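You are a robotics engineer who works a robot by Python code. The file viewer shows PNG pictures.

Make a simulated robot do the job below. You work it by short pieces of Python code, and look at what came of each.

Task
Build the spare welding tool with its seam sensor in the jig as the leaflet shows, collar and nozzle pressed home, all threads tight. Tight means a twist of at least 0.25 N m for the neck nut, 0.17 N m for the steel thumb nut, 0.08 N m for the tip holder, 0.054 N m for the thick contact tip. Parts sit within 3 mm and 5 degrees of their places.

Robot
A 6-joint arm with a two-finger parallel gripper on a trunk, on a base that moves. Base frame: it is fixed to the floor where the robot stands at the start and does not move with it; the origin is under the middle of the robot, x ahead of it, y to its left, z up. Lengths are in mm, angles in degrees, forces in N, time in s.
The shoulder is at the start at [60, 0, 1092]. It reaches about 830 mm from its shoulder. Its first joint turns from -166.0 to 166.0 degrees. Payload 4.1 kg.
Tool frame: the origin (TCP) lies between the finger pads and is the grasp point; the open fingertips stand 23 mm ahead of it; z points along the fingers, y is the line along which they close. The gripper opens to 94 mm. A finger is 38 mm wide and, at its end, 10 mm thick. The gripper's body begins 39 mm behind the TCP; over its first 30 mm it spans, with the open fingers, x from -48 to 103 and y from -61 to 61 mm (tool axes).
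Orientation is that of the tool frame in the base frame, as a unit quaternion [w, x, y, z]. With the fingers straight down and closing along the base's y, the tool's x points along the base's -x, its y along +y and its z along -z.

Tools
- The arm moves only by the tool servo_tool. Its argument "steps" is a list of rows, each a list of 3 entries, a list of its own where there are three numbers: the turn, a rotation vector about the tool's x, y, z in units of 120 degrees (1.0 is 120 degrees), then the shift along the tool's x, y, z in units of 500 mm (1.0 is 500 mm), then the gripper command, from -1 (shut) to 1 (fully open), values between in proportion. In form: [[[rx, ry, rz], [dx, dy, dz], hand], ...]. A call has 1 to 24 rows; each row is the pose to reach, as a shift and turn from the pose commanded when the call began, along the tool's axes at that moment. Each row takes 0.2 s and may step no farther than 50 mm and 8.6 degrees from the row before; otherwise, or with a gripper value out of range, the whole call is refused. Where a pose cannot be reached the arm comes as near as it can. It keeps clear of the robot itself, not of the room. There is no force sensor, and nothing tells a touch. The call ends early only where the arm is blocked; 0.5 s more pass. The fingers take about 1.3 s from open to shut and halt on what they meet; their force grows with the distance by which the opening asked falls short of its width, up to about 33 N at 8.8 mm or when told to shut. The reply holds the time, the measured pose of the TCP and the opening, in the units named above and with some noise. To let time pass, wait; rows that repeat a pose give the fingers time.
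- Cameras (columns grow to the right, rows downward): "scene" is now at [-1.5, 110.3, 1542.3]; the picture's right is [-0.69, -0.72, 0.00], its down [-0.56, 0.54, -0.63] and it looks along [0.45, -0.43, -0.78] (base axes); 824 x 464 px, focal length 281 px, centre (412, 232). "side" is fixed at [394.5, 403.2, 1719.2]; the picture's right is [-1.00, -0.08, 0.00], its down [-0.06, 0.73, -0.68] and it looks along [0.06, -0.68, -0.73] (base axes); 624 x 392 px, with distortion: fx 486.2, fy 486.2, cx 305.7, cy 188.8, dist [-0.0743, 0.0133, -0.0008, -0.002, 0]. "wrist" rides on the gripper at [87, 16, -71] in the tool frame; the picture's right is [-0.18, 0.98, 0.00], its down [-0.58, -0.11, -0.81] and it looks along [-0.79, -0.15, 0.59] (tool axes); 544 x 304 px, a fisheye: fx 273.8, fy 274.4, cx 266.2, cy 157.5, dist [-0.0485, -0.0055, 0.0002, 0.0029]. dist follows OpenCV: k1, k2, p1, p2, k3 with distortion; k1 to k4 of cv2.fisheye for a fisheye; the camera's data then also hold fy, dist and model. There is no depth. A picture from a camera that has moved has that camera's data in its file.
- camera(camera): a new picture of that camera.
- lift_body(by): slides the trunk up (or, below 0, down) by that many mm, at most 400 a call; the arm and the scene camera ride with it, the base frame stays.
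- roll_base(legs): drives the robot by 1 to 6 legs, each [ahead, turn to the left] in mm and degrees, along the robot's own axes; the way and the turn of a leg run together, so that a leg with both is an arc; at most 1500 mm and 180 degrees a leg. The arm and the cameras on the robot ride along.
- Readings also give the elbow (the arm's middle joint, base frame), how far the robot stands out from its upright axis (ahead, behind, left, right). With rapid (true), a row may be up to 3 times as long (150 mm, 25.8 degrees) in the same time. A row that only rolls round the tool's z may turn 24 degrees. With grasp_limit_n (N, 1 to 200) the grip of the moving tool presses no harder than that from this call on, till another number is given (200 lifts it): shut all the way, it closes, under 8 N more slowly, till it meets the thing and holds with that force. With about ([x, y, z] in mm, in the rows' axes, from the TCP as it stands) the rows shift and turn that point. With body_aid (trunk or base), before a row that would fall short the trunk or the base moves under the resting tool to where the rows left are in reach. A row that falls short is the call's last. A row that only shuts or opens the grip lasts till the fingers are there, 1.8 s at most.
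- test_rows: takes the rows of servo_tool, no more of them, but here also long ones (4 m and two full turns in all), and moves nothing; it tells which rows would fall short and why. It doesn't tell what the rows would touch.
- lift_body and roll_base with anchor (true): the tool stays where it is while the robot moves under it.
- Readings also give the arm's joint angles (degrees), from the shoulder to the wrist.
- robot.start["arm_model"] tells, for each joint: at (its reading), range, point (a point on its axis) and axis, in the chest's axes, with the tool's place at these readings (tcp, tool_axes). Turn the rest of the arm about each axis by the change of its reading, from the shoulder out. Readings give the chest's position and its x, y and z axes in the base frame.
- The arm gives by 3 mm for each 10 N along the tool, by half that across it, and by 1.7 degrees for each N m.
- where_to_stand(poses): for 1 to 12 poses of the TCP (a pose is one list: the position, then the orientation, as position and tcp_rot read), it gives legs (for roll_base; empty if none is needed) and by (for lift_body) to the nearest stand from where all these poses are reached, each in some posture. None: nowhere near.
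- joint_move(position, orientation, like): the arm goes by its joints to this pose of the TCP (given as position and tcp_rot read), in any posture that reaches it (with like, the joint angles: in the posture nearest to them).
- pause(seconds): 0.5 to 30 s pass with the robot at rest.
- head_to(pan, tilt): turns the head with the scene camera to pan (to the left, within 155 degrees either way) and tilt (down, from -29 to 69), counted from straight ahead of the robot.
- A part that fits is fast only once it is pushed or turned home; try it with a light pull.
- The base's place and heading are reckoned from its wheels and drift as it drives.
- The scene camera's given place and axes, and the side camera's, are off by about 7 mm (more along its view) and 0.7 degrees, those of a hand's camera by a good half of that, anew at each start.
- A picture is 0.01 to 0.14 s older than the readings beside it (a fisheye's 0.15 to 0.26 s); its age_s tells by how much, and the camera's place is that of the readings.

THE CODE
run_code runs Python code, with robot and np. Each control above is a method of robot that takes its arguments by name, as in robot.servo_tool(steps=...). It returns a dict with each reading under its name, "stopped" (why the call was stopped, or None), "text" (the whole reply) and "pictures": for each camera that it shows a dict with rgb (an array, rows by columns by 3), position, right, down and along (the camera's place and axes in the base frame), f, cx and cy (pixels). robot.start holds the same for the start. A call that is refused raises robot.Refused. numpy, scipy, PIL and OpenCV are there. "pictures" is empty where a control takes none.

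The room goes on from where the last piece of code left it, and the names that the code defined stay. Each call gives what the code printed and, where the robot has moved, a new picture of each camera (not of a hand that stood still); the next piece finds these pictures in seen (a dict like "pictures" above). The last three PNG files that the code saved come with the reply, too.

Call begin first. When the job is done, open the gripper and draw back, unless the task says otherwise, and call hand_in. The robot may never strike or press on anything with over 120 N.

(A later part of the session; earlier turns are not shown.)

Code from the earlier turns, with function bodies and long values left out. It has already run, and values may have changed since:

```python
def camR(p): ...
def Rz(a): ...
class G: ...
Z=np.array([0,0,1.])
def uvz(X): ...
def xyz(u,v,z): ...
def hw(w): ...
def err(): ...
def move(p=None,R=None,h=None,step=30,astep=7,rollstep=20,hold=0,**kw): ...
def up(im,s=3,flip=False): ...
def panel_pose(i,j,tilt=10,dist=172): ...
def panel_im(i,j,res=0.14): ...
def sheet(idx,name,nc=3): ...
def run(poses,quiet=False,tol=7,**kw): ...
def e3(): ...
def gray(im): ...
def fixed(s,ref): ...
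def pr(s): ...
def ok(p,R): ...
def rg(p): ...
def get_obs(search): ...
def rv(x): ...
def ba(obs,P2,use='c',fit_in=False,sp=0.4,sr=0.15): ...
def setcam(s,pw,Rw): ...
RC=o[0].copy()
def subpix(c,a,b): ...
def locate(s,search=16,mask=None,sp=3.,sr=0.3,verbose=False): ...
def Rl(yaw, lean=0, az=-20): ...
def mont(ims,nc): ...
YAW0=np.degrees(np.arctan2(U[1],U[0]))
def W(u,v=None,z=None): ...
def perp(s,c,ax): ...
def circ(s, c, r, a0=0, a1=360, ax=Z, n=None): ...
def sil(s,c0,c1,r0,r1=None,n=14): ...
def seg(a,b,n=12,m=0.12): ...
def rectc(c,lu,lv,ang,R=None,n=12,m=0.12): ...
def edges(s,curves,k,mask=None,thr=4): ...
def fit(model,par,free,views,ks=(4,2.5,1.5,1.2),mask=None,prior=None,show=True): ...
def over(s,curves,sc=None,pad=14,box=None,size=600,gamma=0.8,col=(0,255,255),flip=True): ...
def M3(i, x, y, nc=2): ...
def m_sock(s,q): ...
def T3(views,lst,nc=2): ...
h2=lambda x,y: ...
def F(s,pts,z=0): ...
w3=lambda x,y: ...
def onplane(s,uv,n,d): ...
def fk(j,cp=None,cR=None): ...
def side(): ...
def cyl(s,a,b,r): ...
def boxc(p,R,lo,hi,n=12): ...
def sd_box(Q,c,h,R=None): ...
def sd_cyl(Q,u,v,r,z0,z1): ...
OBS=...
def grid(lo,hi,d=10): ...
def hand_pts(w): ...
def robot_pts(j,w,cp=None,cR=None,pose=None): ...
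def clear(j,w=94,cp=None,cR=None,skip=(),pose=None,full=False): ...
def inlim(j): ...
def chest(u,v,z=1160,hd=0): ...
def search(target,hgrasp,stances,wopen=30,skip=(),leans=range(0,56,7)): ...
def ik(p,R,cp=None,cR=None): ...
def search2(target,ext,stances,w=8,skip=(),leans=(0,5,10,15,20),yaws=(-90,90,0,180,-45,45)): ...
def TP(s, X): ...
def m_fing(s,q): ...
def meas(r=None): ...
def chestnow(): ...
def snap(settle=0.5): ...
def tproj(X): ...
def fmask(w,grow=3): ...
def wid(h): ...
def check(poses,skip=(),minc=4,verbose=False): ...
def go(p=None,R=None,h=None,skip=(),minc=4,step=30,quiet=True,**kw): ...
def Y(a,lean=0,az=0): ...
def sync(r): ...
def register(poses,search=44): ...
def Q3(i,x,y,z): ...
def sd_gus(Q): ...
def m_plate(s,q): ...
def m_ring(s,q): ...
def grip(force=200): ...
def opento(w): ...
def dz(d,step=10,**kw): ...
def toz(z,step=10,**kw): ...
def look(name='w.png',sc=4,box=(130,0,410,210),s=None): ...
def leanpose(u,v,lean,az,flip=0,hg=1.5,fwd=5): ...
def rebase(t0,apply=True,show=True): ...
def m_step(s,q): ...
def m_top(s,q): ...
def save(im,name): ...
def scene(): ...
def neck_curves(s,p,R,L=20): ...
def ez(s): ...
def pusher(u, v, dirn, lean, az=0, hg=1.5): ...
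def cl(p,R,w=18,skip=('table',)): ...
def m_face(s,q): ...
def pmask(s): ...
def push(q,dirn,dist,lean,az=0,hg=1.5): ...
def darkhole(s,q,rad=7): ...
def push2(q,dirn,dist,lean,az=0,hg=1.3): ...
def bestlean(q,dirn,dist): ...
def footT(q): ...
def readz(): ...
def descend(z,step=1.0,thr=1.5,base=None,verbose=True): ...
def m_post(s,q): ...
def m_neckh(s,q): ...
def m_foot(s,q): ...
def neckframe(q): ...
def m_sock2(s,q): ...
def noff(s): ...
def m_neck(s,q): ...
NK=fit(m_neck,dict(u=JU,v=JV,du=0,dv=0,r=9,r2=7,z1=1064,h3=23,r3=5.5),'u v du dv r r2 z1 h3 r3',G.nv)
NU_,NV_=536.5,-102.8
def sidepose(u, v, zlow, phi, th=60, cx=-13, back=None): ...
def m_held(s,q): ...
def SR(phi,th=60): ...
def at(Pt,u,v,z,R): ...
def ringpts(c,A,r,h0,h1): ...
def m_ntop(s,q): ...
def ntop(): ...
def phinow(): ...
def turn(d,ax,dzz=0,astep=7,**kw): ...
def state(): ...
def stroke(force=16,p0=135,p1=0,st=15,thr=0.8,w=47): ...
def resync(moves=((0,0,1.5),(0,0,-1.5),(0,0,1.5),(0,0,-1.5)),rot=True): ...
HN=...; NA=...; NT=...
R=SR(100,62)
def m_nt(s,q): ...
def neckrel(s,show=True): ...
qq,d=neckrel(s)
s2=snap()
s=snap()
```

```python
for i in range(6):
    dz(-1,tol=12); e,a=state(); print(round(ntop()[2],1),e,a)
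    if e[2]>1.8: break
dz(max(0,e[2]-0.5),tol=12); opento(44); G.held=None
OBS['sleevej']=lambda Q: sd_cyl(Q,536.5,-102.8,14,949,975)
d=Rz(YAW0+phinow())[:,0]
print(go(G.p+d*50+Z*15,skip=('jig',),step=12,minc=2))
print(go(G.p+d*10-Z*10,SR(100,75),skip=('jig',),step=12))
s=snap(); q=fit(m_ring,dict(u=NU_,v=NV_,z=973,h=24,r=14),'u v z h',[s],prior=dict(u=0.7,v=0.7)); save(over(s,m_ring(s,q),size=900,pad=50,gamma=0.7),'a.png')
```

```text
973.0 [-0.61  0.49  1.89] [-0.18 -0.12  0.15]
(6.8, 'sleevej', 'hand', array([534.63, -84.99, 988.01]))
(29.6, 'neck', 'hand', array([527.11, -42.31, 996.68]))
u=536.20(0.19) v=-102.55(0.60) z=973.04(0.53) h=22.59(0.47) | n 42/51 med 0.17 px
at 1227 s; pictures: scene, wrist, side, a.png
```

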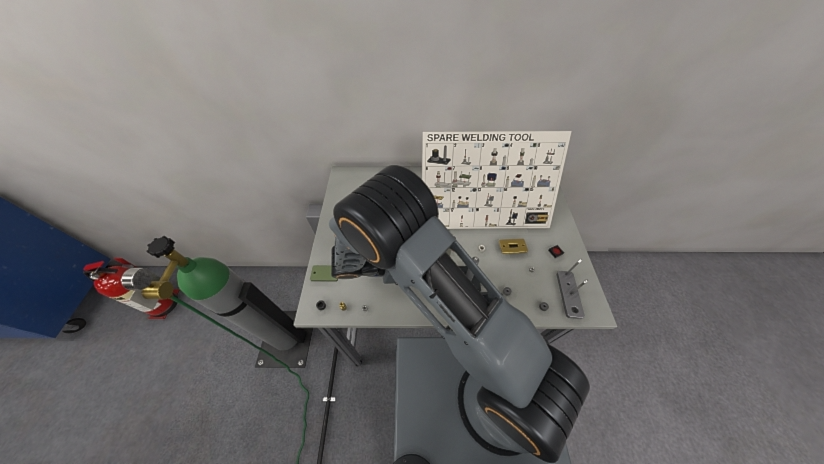

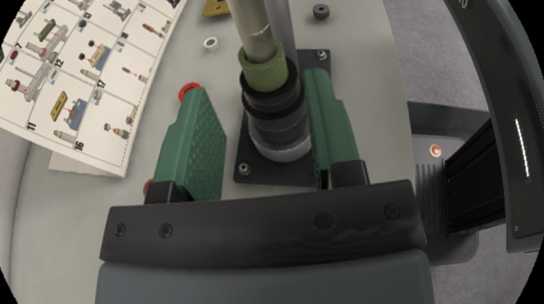

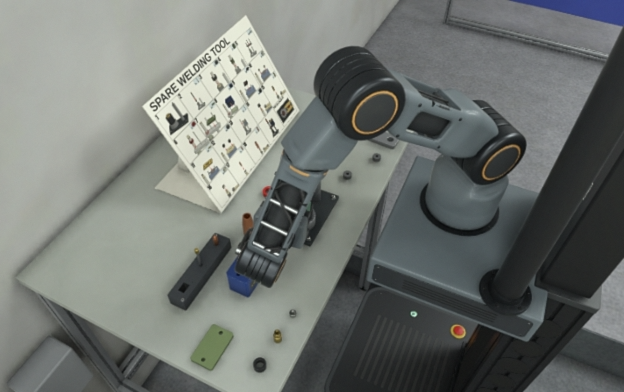

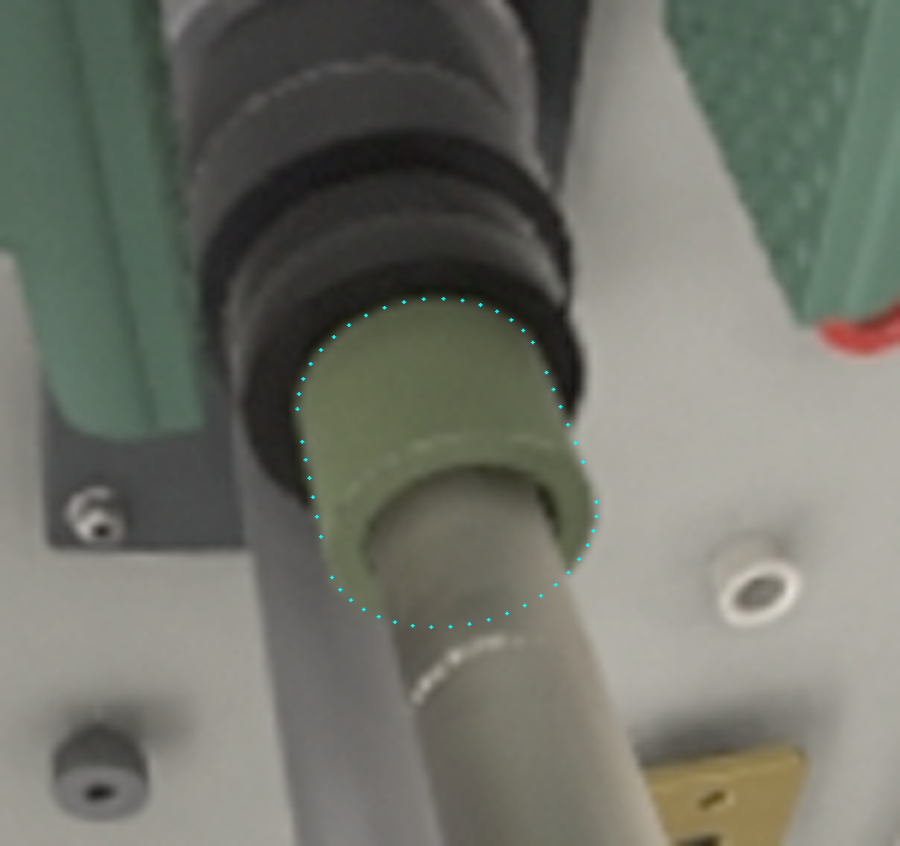

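```python
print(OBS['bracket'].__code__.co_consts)
print(go(xyz(520,0,1060),SR(90,40),hw(90)))
print(go(xyz(520,0,1140),Y(30)))
print(go(xyz(530,-300,1140),Y(30)))
print(go(xyz(524,-466,1010),Y(80))); resync(); sA=snap()
print(go(xyz(480,-466,1010),Y(0))); sB=snap()
save(mont([over(sA,[],box=(60,0,480,260),size=940),over(sB,[],box=(60,0,480,260),size=940)],2),'a.png')
```

```text
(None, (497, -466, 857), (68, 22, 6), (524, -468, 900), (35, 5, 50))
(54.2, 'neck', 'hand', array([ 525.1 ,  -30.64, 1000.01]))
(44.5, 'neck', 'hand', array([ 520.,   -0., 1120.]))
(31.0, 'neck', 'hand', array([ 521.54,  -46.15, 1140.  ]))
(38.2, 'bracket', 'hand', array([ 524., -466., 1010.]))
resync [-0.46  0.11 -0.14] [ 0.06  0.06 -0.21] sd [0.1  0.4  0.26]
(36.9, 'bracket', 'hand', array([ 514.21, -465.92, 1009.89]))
at 1244 s; pictures: scene, wrist, side, a.png
```

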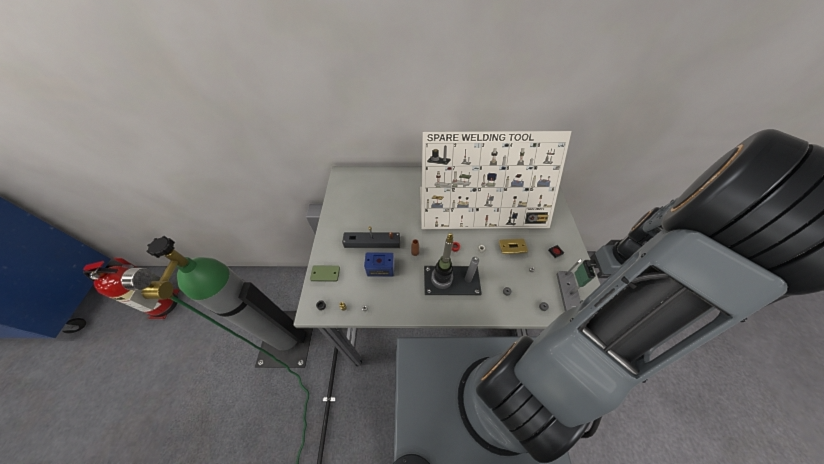

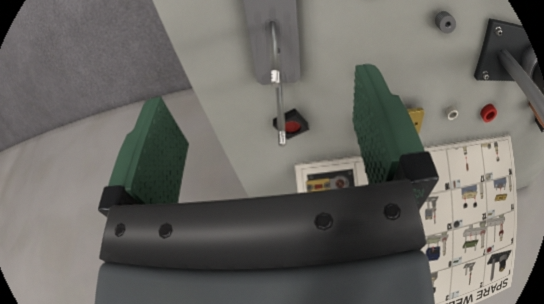

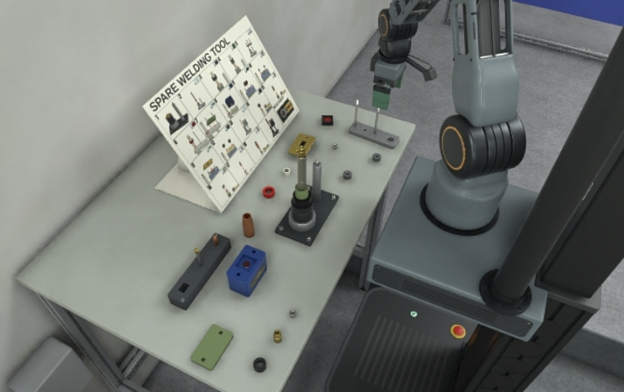

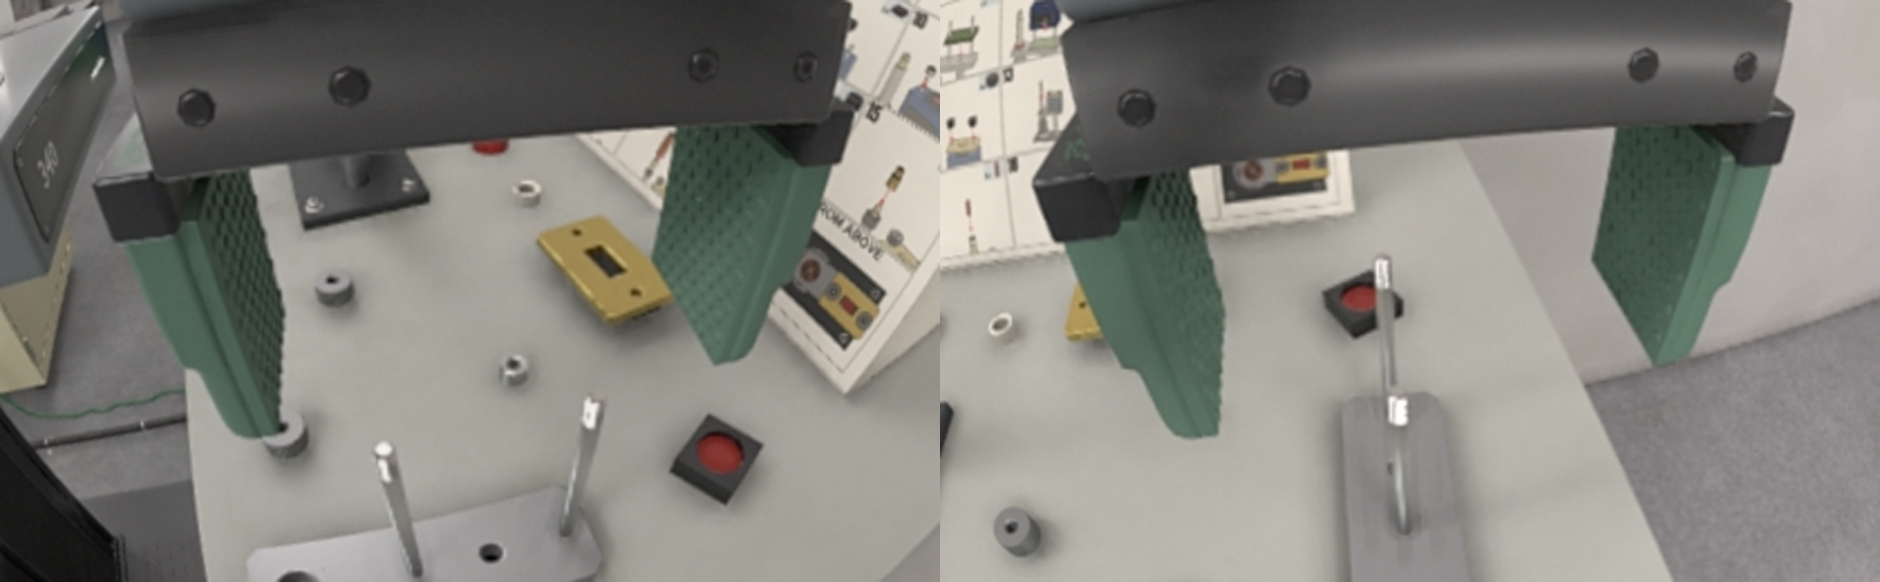

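```python
print(go(xyz(505,-500,1000),Y(90))); sC=snap()
print(go(xyz(505,-430,1000),Y(0))); print(go(xyz(505,-430,1000),Y(-80))); sD=snap()
def m_br(s,q):
    R=Rz(YAW0+q['a']); c=W(q['u'],q['v'],q['z']); P=lambda x,y=0,z=0:c+R@np.array([x,y,z])
    out=[circ(s,P(0),q['r'],n=30),circ(s,P(q['xp']),q['rp'],n=16)]
    for x in(q['x1'],q['x2']):
        out+=sil(s,P(x,0,6),P(x,0,q['H']-12),q['rs'],n=12)+[circ(s,P(x,0,q['H']),q['rs']-0.3,120,240,n=5)]
    out+=[seg(P(q['xa'],sg*q['w']/2),P(q['xb'],sg*q['w']/2),20) for sg in(-1,1)]+[seg(P(x,-q['w']/2),P(x,q['w']/2),8,0.2) for x in(q['xa'],q['xb'])]
    return out
BR=dict(u=450,v=-463,z=863,a=-3,r=9.5,xp=75,rp=4.3,x1=45,x2=105,H=85,rs=3,w=44,xa=-20,xb=117)
save(mont([over(a,m_br(a,BR),size=940) for a in(sC,sD)],2),'a.png')
```

```text
(28.2, 'bracket', 'hand', array([ 505., -500., 1000.]))
(27.1, 'bracket', 'hand', array([ 505., -430., 1000.]))
(27.0, 'bracket', 'hand', array([ 505., -430., 1000.]))
at 1252 s; pictures: scene, wrist, side, a.png
```

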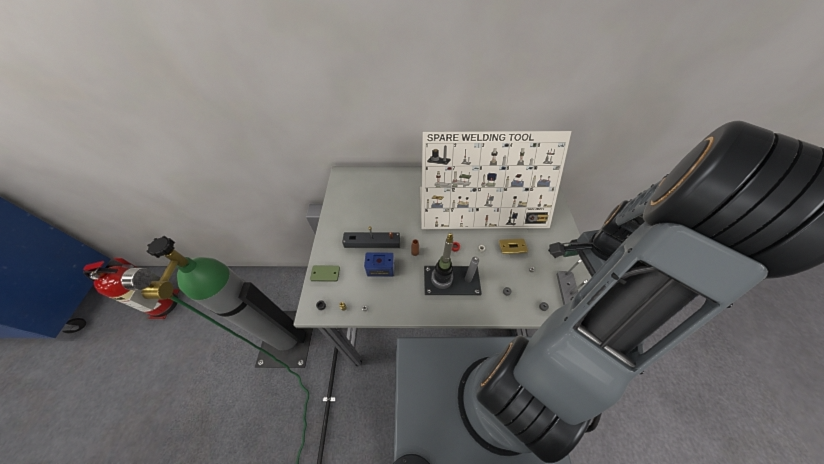

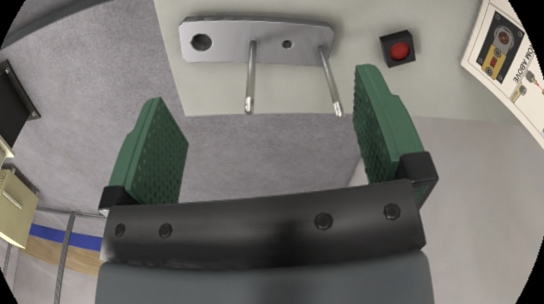

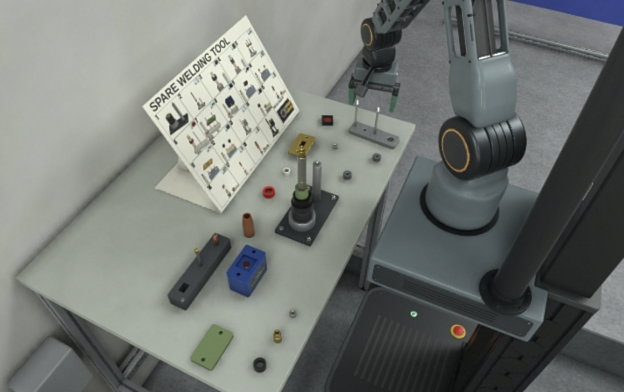

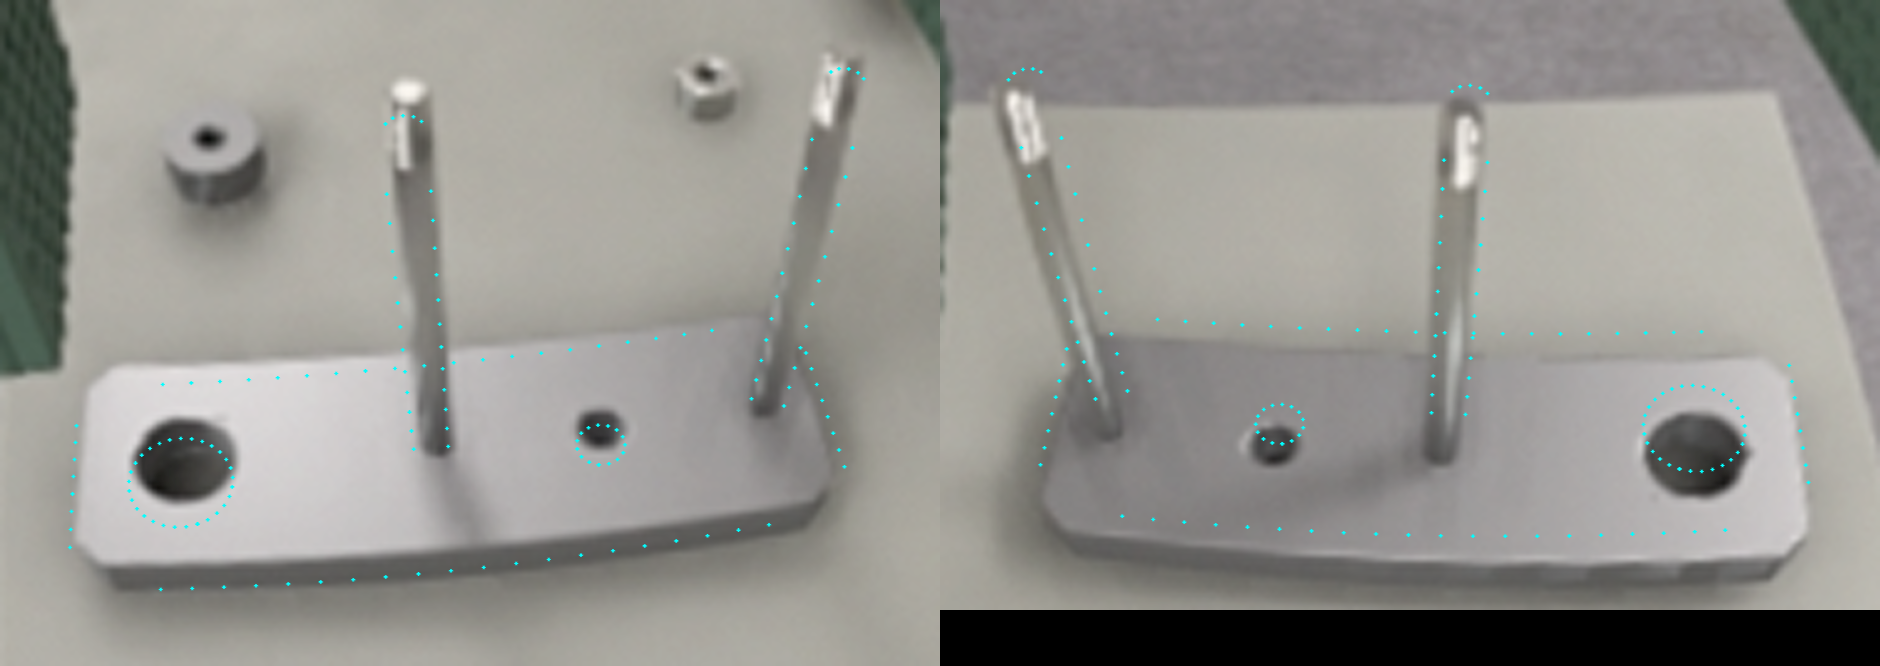

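```python
BR=dict(BR,u=450,v=-457.5,a=-4,H=87,xa=-18,xb=115)
BR=fit(m_br,BR,'u v a z',[sC,sD],ks=(5,3,2))
BR=fit(m_br,BR,'u v a z r xp rp x1 x2 H rs w xa xb',[sC,sD],ks=(3,2,1.5,1.2))
for a in (sC,sD): fit(m_br,BR,'u v a',[a],ks=(1.5,1.2))
save(mont([over(a,m_br(a,BR),size=940) for a in(sC,sD)],2),'a.png')
```

```text
u=451.19(0.04) v=-457.57(0.07) a=-4.01(0.06) z=862.05(0.08) | n 290/320 med 0.38 px
u=450.57(0.10) v=-457.57(0.07) a=-4.01(0.06) z=861.75(0.09) r=9.27(0.06) xp=75.44(0.13) rp=4.16(0.06) x1=45.92(0.11) x2=105.66(0.11) H=84.80(0.22) rs=2.93(0.04) w=43.42(0.14) xa=-19.51(0.20) xb=114.92(0.16) | n 294/320 med 0.19 px
u=450.63(0.05) v=-457.52(0.08) a=-4.08(0.08) | n 154/160 med 0.16 px
u=450.47(0.05) v=-457.72(0.09) a=-3.84(0.09) | n 138/160 med 0.19 px
at 1252 s; pictures: a.png
```

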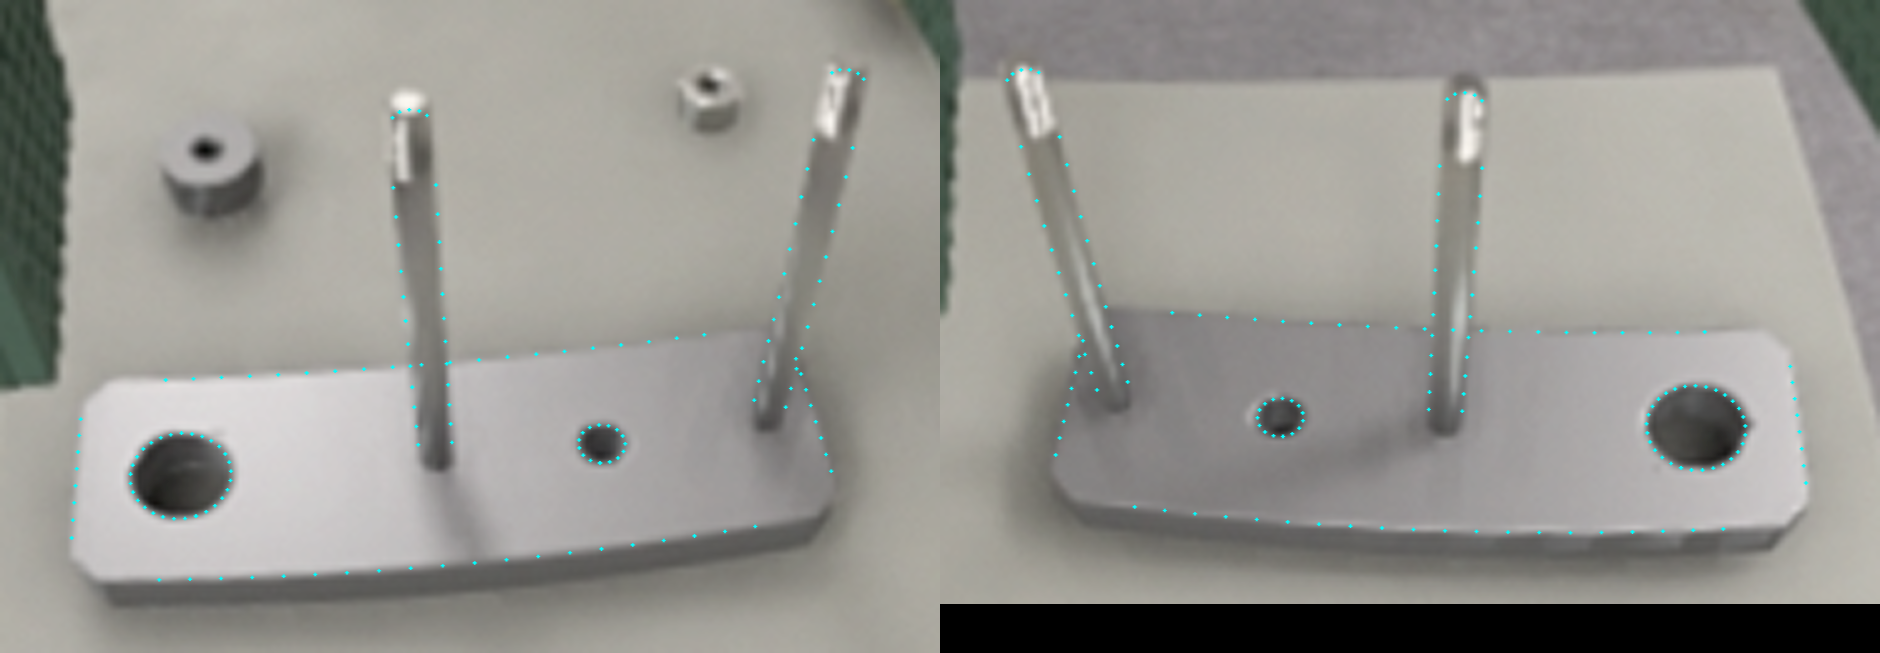

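```python
BR['H']=88
Rb=Rz(YAW0+BR['a']); mid=W(BR['u'],BR['v'],0)+Rb[:,0]*75.8; mid=xyz(*uvz(mid)[:2],926)
print(go(xyz(505,-430,1000),Y(0),hw(84))); R=Y(90+BR['a']); print(go(mid+Z*70,R))
print(go(mid,R,skip=('bracket',),step=12))
s=snap(); q=fit(m_br,BR,'u v a',[s],ks=(3,2,1.5)); 
c=W(q['u'],q['v'],q['z'])+Rz(YAW0+q['a'])[:,0]*75.8; d=s['eR'].T@(c-TP(s,[0,0,0])); print(d,ez(s))
save(over(s,m_br(s,q),box=(100,0,450,220),size=1400),'a.png')
```

```text
(27.0, 'bracket', 'hand', array([ 505., -430., 1000.]))
(23.6, 'bracket', 'hand', array([ 526.19, -462.88,  996.  ]))
(51.3, 'filter', 'hand', array([ 526.19, -462.88,  926.  ]))
u=450.91(0.04) v=-457.17(0.08) a=-4.04(0.07) | n 137/160 med 0.27 px
[-1.92 -0.39 64.41] [-0.32 -1.89  0.25]
at 1259 s; pictures: scene, wrist, side, a.png
```

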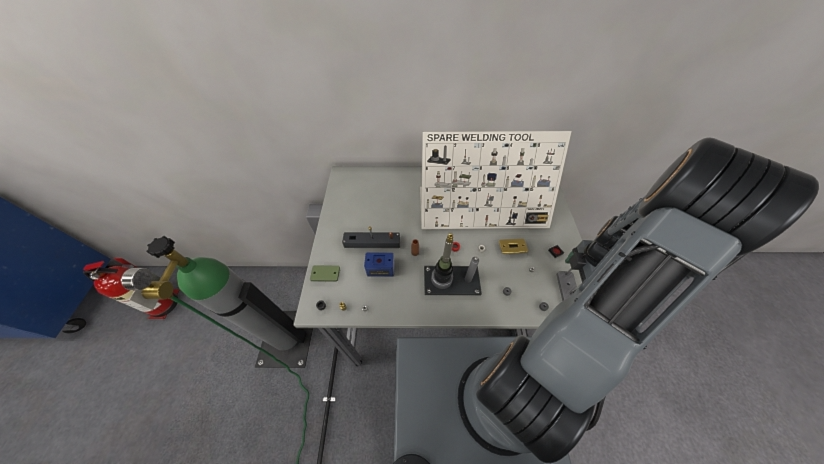

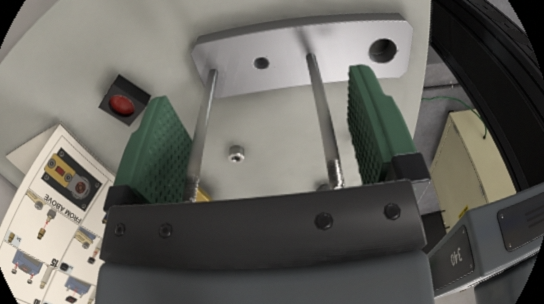

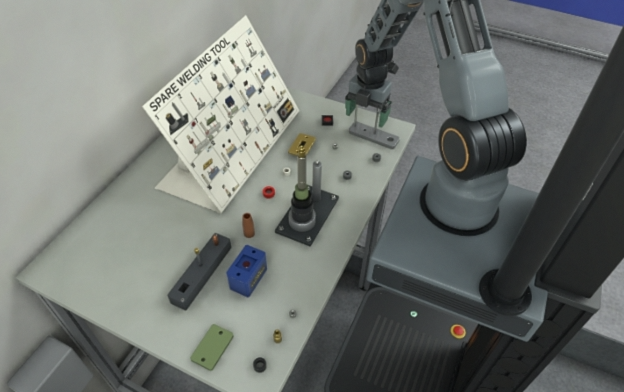

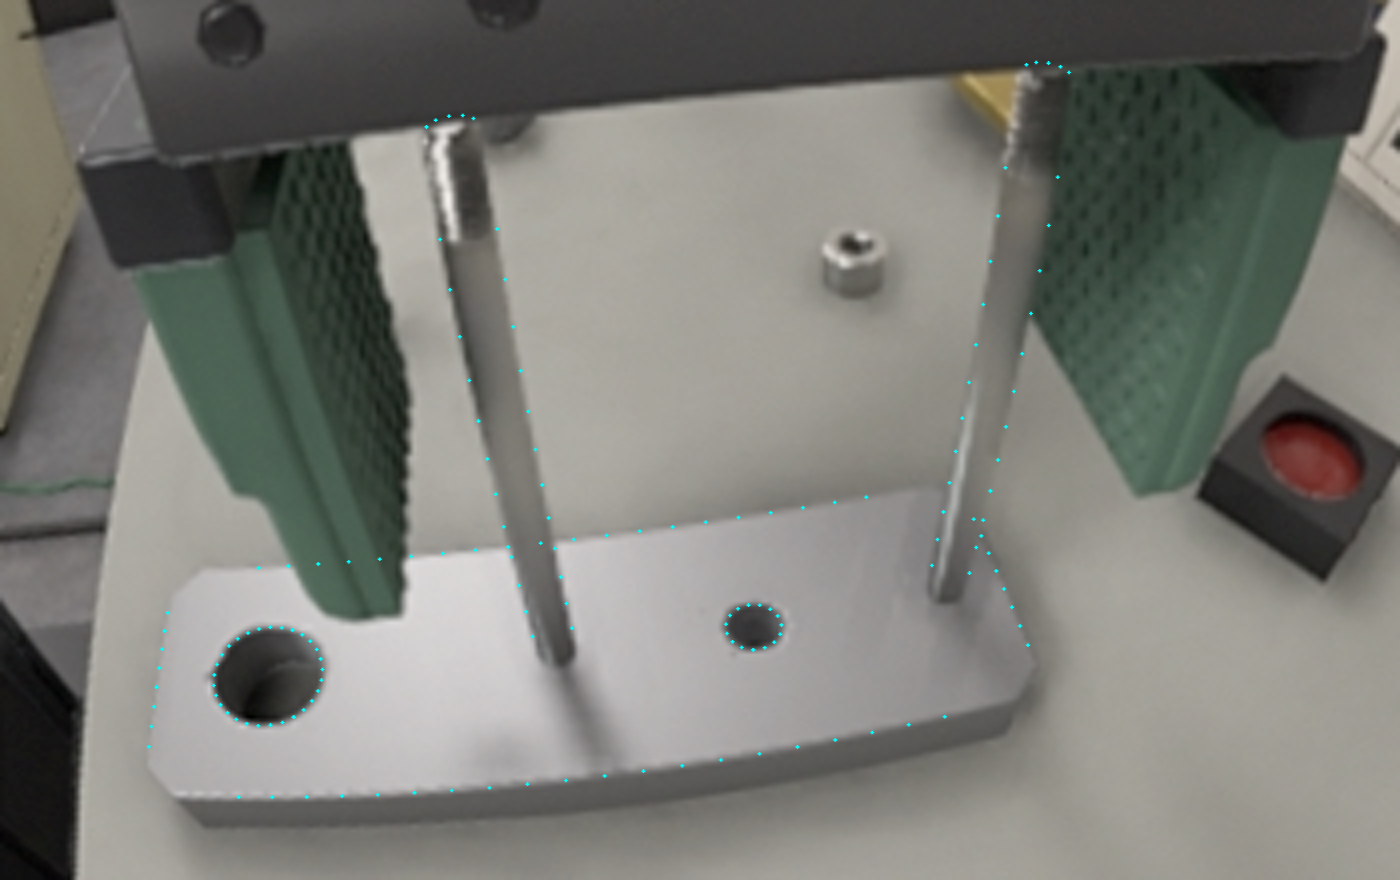

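```python
move(G.p+G.R@np.array([-1.7,-0.6,0]),quiet=True); grip(200)
s=snap(); q=fit(m_br,BR,'u v a',[s],ks=(3,2,1.5))
def inhand(s,c,Rw):
    Rt=camR(s)@RC.T; return Rt.T@(c-TP(s,[0,0,0])),Rt.T@Rw
def br_curves(s,c,R,q=BR):
    P=lambda x,y=0,z=0:c+R@np.array([x,y,z]); ax=R[:,2]
    out=[circ(s,P(0),q['r'],ax=ax,n=30),circ(s,P(q['xp']),q['rp'],ax=ax,n=16)]
    for x in(q['x1'],q['x2']): out+=sil(s,P(x,0,6),P(x,0,q['H']-14),q['rs'],n=14)
    return out+[seg(P(q['xa'],sg*q['w']/2),P(q['xb'],sg*q['w']/2),20) for sg in(-1,1)]+[seg(P(x,-q['w']/2),P(x,q['w']/2),8,0.2) for x in(q['xa'],q['xb'])]
def hpose(q): return np.array([q['x'],q['y'],q['z']]),rv([q['rx'],q['ry'],q['rz']])@q['R0']
def m_hand(s,q):
    t,R=hpose(q); return q['fn'](s,TP(s,t),camR(s)@RC.T@R)
def mkhand(s,c,Rw,fn):
    t,R=inhand(s,c,Rw); return dict(x=t[0],y=t[1],z=t[2],rx=0,ry=0,rz=0,R0=R,fn=fn)
HB=mkhand(s,W(q['u'],q['v'],q['z']),Rz(YAW0+q['a']),br_curves); print(hpose(HB)[0],HB['R0'])
HB0=fit(m_hand,HB,'x y z rx ry rz',[s],ks=(2,1.5,1.2))
OBS.pop('bracket'); dz(30,8); s1=snap(); print(ez(s1),err()[1],G.last['width'])
HB1=fit(m_hand,HB,'x y z rx ry rz',[s1],ks=(4,2.5,1.5,1.2))
save(over(s1,m_hand(s1,HB1),box=(100,0,450,220),size=1400),'a.png')
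```

```text
grip width 65.6 err [-0.89 -1.61  0.85]
u=450.44(0.04) v=-457.27(0.07) a=-4.07(0.07) | n 125/160 med 0.28 px
[ 0.29 75.94 64.22] [[ 0. -1.  0.]
 [-1. -0.  0.]
 [-0. -0. -1.]]
x=0.02(0.10) y=76.01(0.04) z=64.68(0.12) rx=0.05(0.06) ry=0.24(0.23) rz=0.05(0.08) | n 124/158 med 0.17 px
[-0.57  0.06  0.59] [-0.25 -0.03 -0.02] 65.6
x=0.65(0.15) y=75.78(0.04) z=63.66(0.15) rx=0.43(0.08) ry=1.62(0.35) rz=0.22(0.13) | n 120/158 med 0.29 px
at 1263 s; pictures: scene, wrist, side, a.png
```

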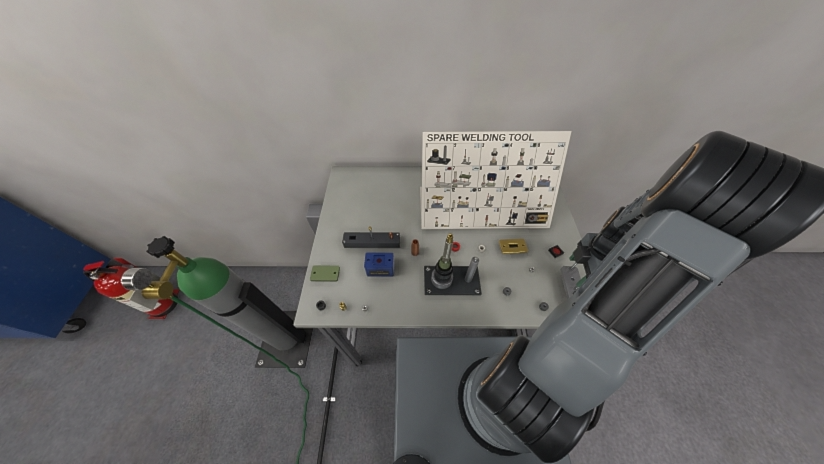

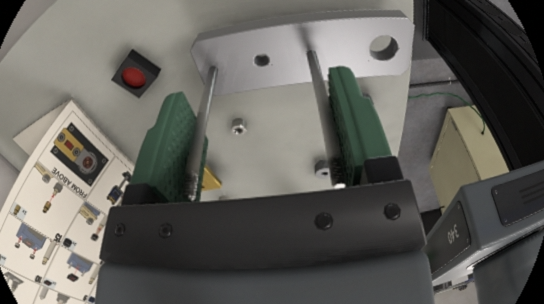

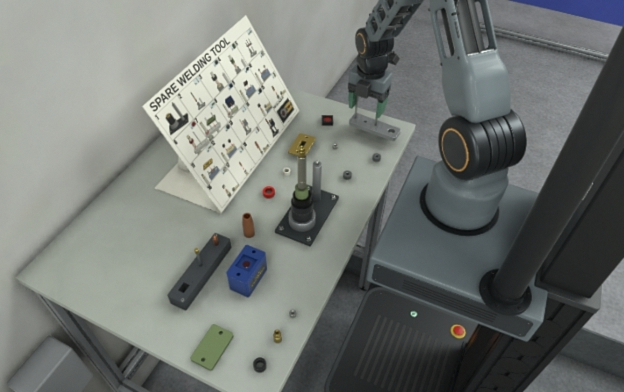

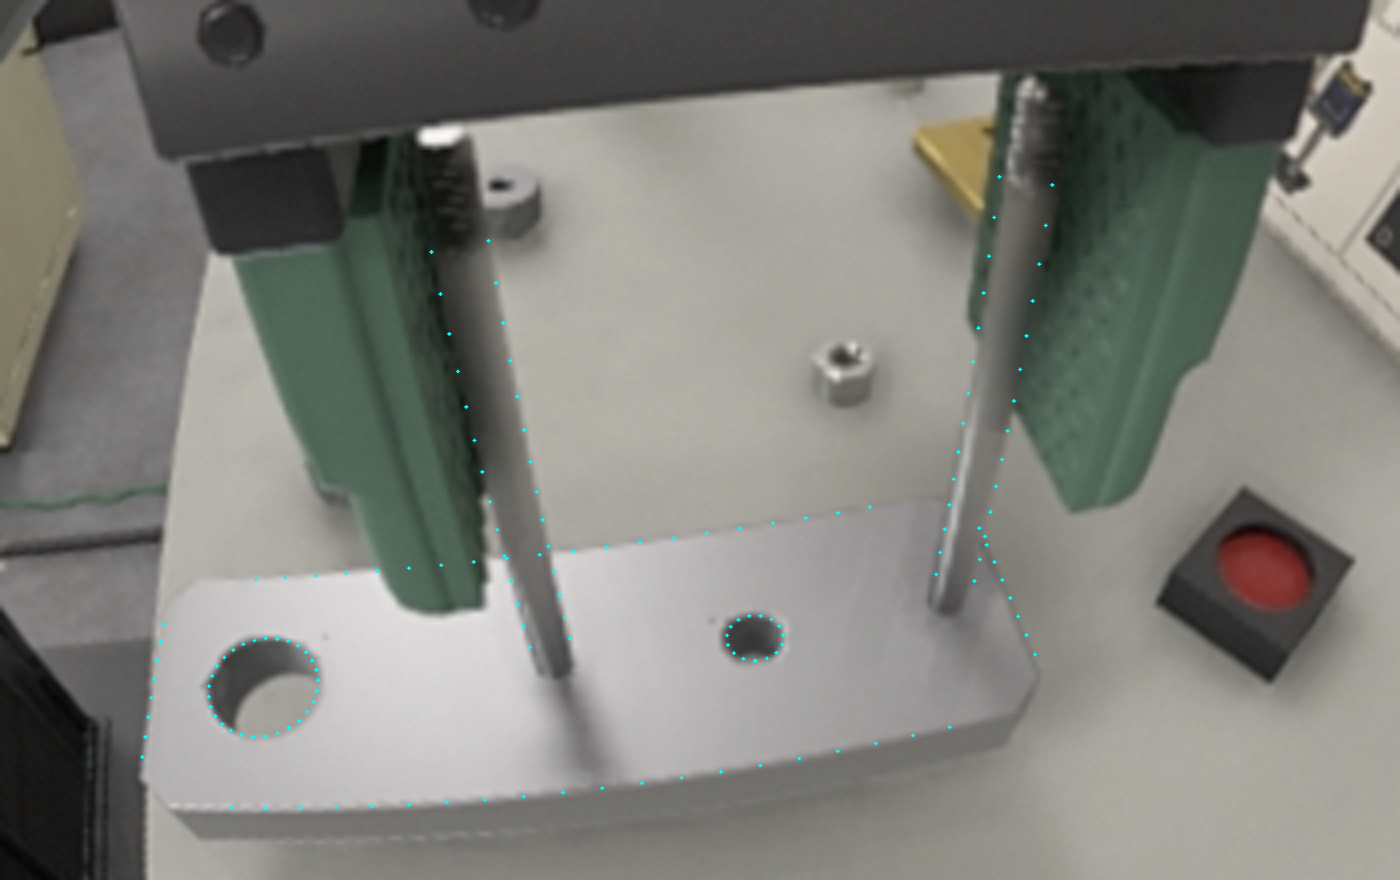

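```python
def toolfor(H,c,Rw):
    t,R=hpose(H); Rt=Rw@R.T; return c-Rt@t,Rt
def partnow(H): 
    t,R=hpose(H); return uvz(G.p+G.R@t)
t,R=hpose(HB0); G.held=np.array([t+R@[x,y,z] for x in np.linspace(-20,115,10) for y in(-22,0,22) for z in(0,-12)])
HB=dict(HB0,ry=0.3)
print(go(xyz(526,-440,1185),G.R)); 
p,R=toolfor(HB,xyz(NU_-0.3,NV_,1112),Rz(YAW0-89.3))
print(go(xyz(536,-290,1188),R)); print(go(p,R)); resync(); p,R=toolfor(HB,xyz(NU_-0.3,NV_,1104),Rz(YAW0-89.3)); move(p,R,quiet=True,step=8)
s=snap(); HB1=fit(m_hand,HB,'x y z rx ry rz',[s],ks=(4,2.5,1.5,1.2))
qn=fit(m_neck,NK,'u v',[s],ks=(3,2,1.5))
save(mont([over(s,m_hand(s,HB1),box=(170,0,450,220),size=1000),over(s,m_hand(s,HB1)[:1]+m_ntop(s,dict(u=NU_,v=NV_)),box=(350,10,420,80),size=800)],2),'a.png')
```

```text
(49.7, 'tn2', 'held', array([ 526.86, -460.16,  967.45]))
(87.9, 'neck', 'held', array([ 536., -290., 1188.]))
(14.0, 'neck', 'held', array([ 537.12, -178.88, 1176.59]))
resync [-1.72 -0.48 -1.57] [-0.17 -0.08  0.07] sd [0.6  0.43 0.32]
x=0.79(0.09) y=75.82(0.04) z=63.77(0.13) rx=0.19(0.06) ry=-0.15(0.24) rz=0.04(0.07) | n 122/158 med 0.16 px
u=537.48(0.11) v=-102.34(0.11) | n 30/104 med 0.19 px
at 1275 s; pictures: scene, wrist, side, a.png
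```

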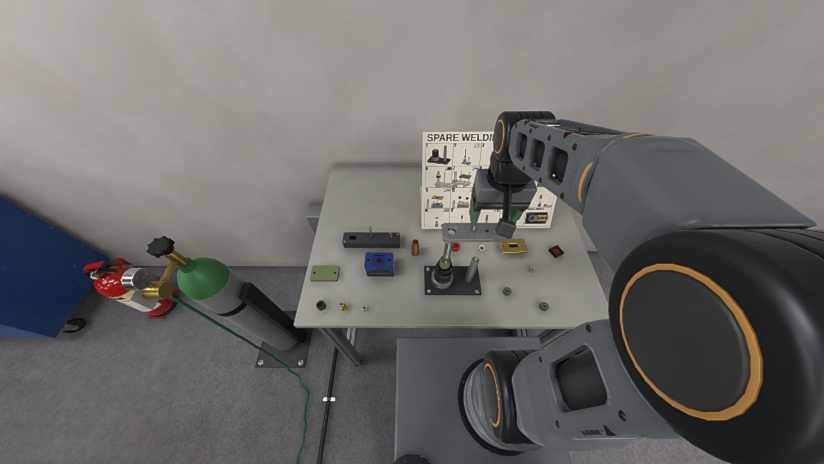

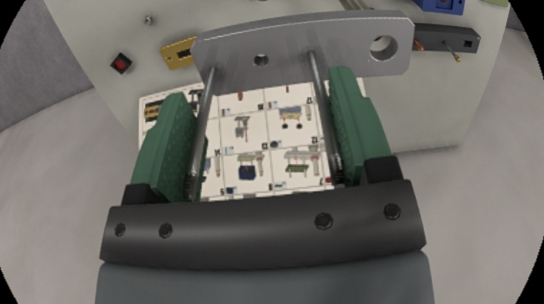

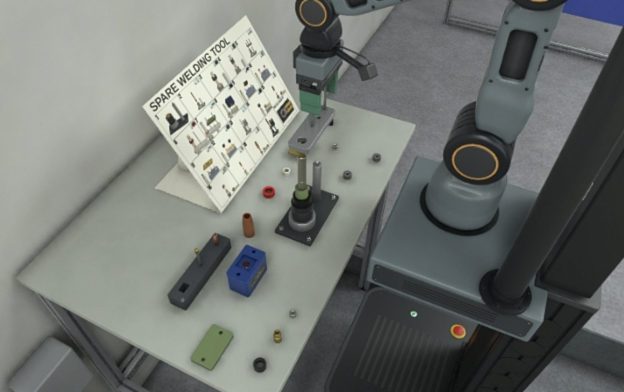

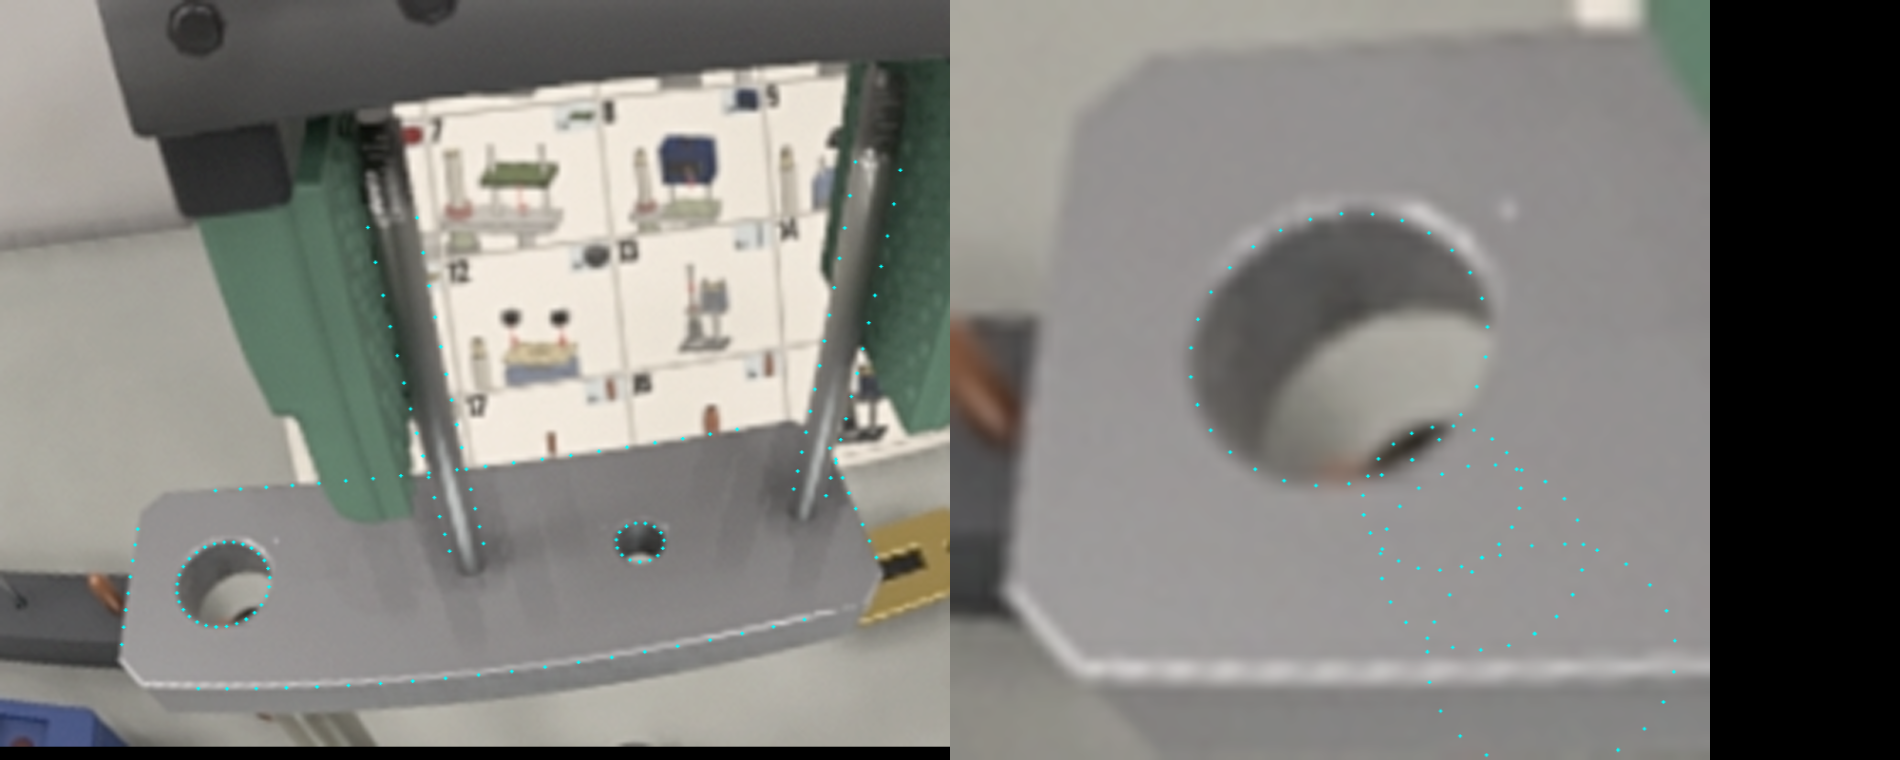

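```python
HB=dict(HB1,ry=0.1); print(partnow(HB))
zc=descend(G.p[2]+1084-partnow(HB)[2],4,1.8)
s=snap(); HB1=fit(m_hand,HB,'x y z rx ry rz',[s],ks=(2,1.5,1.2))
qq=fit(m_nt,dict(u=NU_,v=NV_,z=1085.5,r=5.35,ri=3.85),'u v',[s],ks=(3,2,1.5,1.2)); print(uvz(TP(s,hpose(HB1)[0])),ez(s))
save(mont([over(s,c,box=(360,22,410,72),size=800) for c in([],m_hand(s,HB1)[:1]+m_nt(s,qq))],2),'a.png')
```

```text
[ 535.44 -103.   1104.91]
free [(1164.6, -0.0), (1160.6, 0.7), (1156.6, -0.6), (1152.6, 0.4), (1148.6, 0.2), (1147.7, 1.0)] lat [0.6 0.5]
x=0.64(0.11) y=75.80(0.04) z=63.77(0.15) rx=0.21(0.07) ry=-0.36(0.26) rz=0.18(0.08) | n 122/158 med 0.21 px
u=535.22(0.10) v=-102.83(0.10) | n 47/54 med 0.52 px
[ 536.02 -102.88 1084.92] [0.6  0.5  1.75]
at 1282 s; pictures: scene, wrist, side, a.png
```

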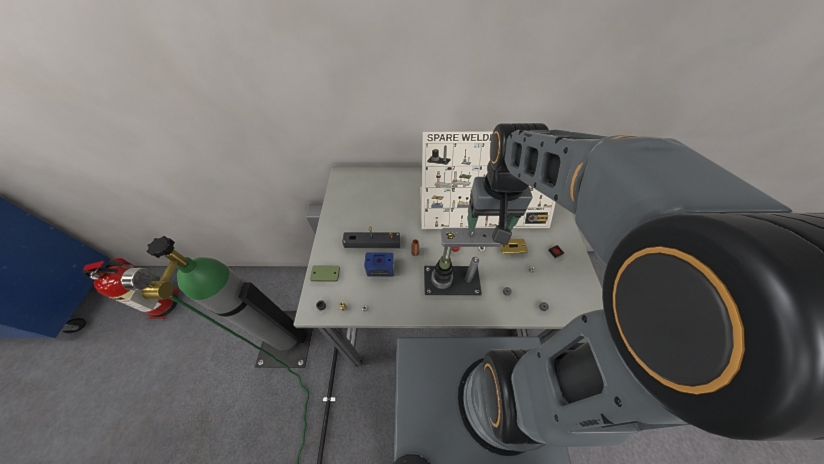

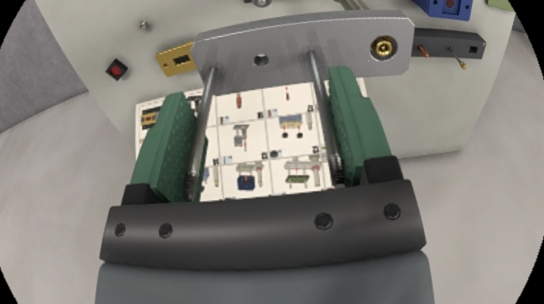

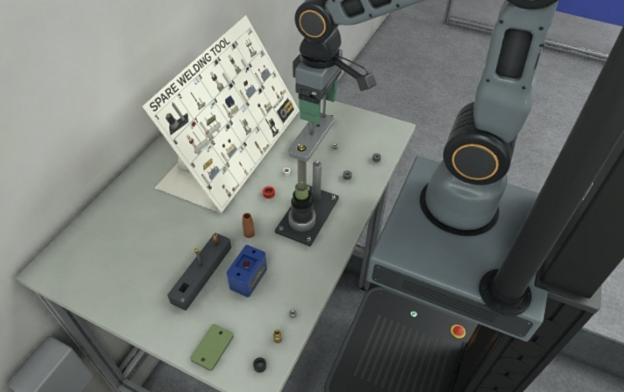

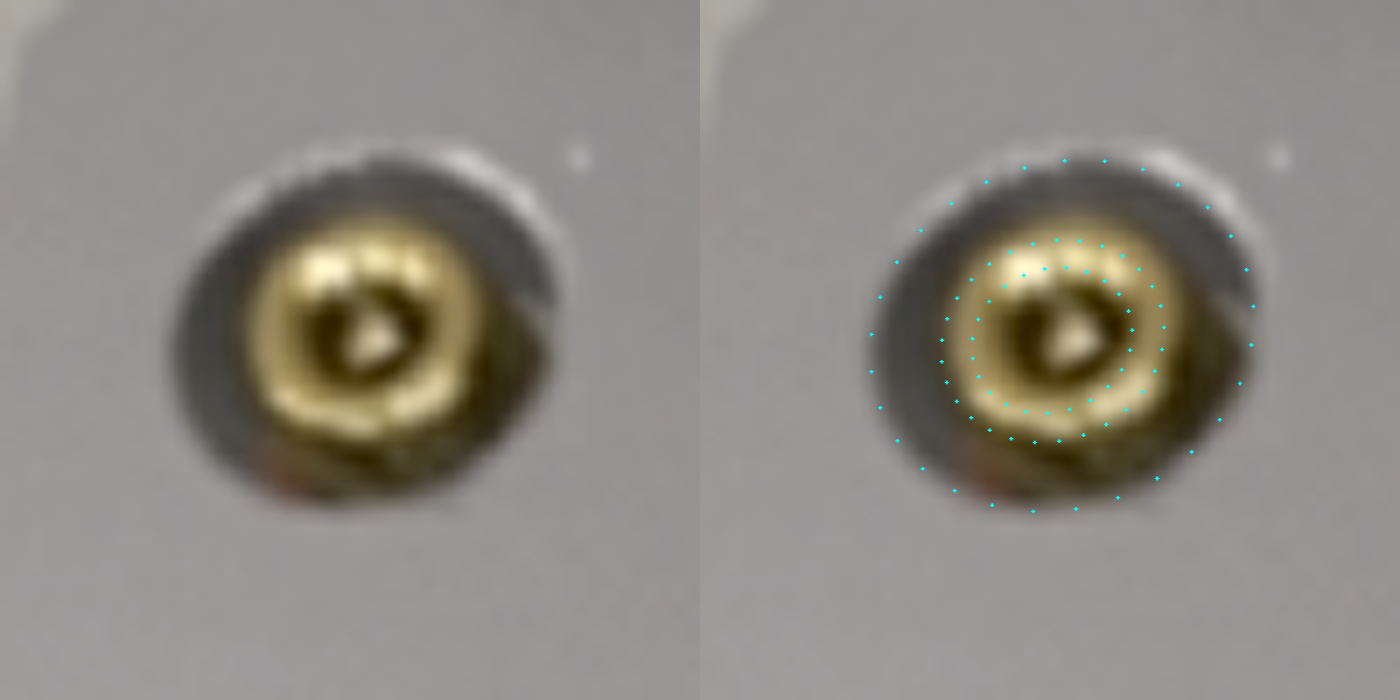

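```python
for i in range(10):
    dz(-2 if i else -6,tol=12); e,a=state(); print(round(partnow(HB)[2],1),e,a)
    if e[2]>2.6 or abs(a[0])>0.7: break
s=snap(); HB1=fit(m_hand,HB,'x y z rx ry rz',[s],ks=(2,1.5,1.2))
save(mont([over(s,c,box=(350,15,420,85),size=800) for c in([],m_hand(s,HB1)[:1])],2),'a.png')
```

```text
1078.0 [1.17 0.57 0.94] [-0.19 -0.11  0.15]
1076.0 [0.22 0.08 1.83] [ 0.01 -0.13  0.09]
1074.0 [0.38 1.26 3.28] [ 0.32 -0.13  0.11]
x=0.66(0.10) y=75.81(0.04) z=63.69(0.14) rx=0.17(0.06) ry=-0.39(0.24) rz=0.19(0.08) | n 120/158 med 0.17 px
at 1285 s; pictures: scene, wrist, side, a.png
```

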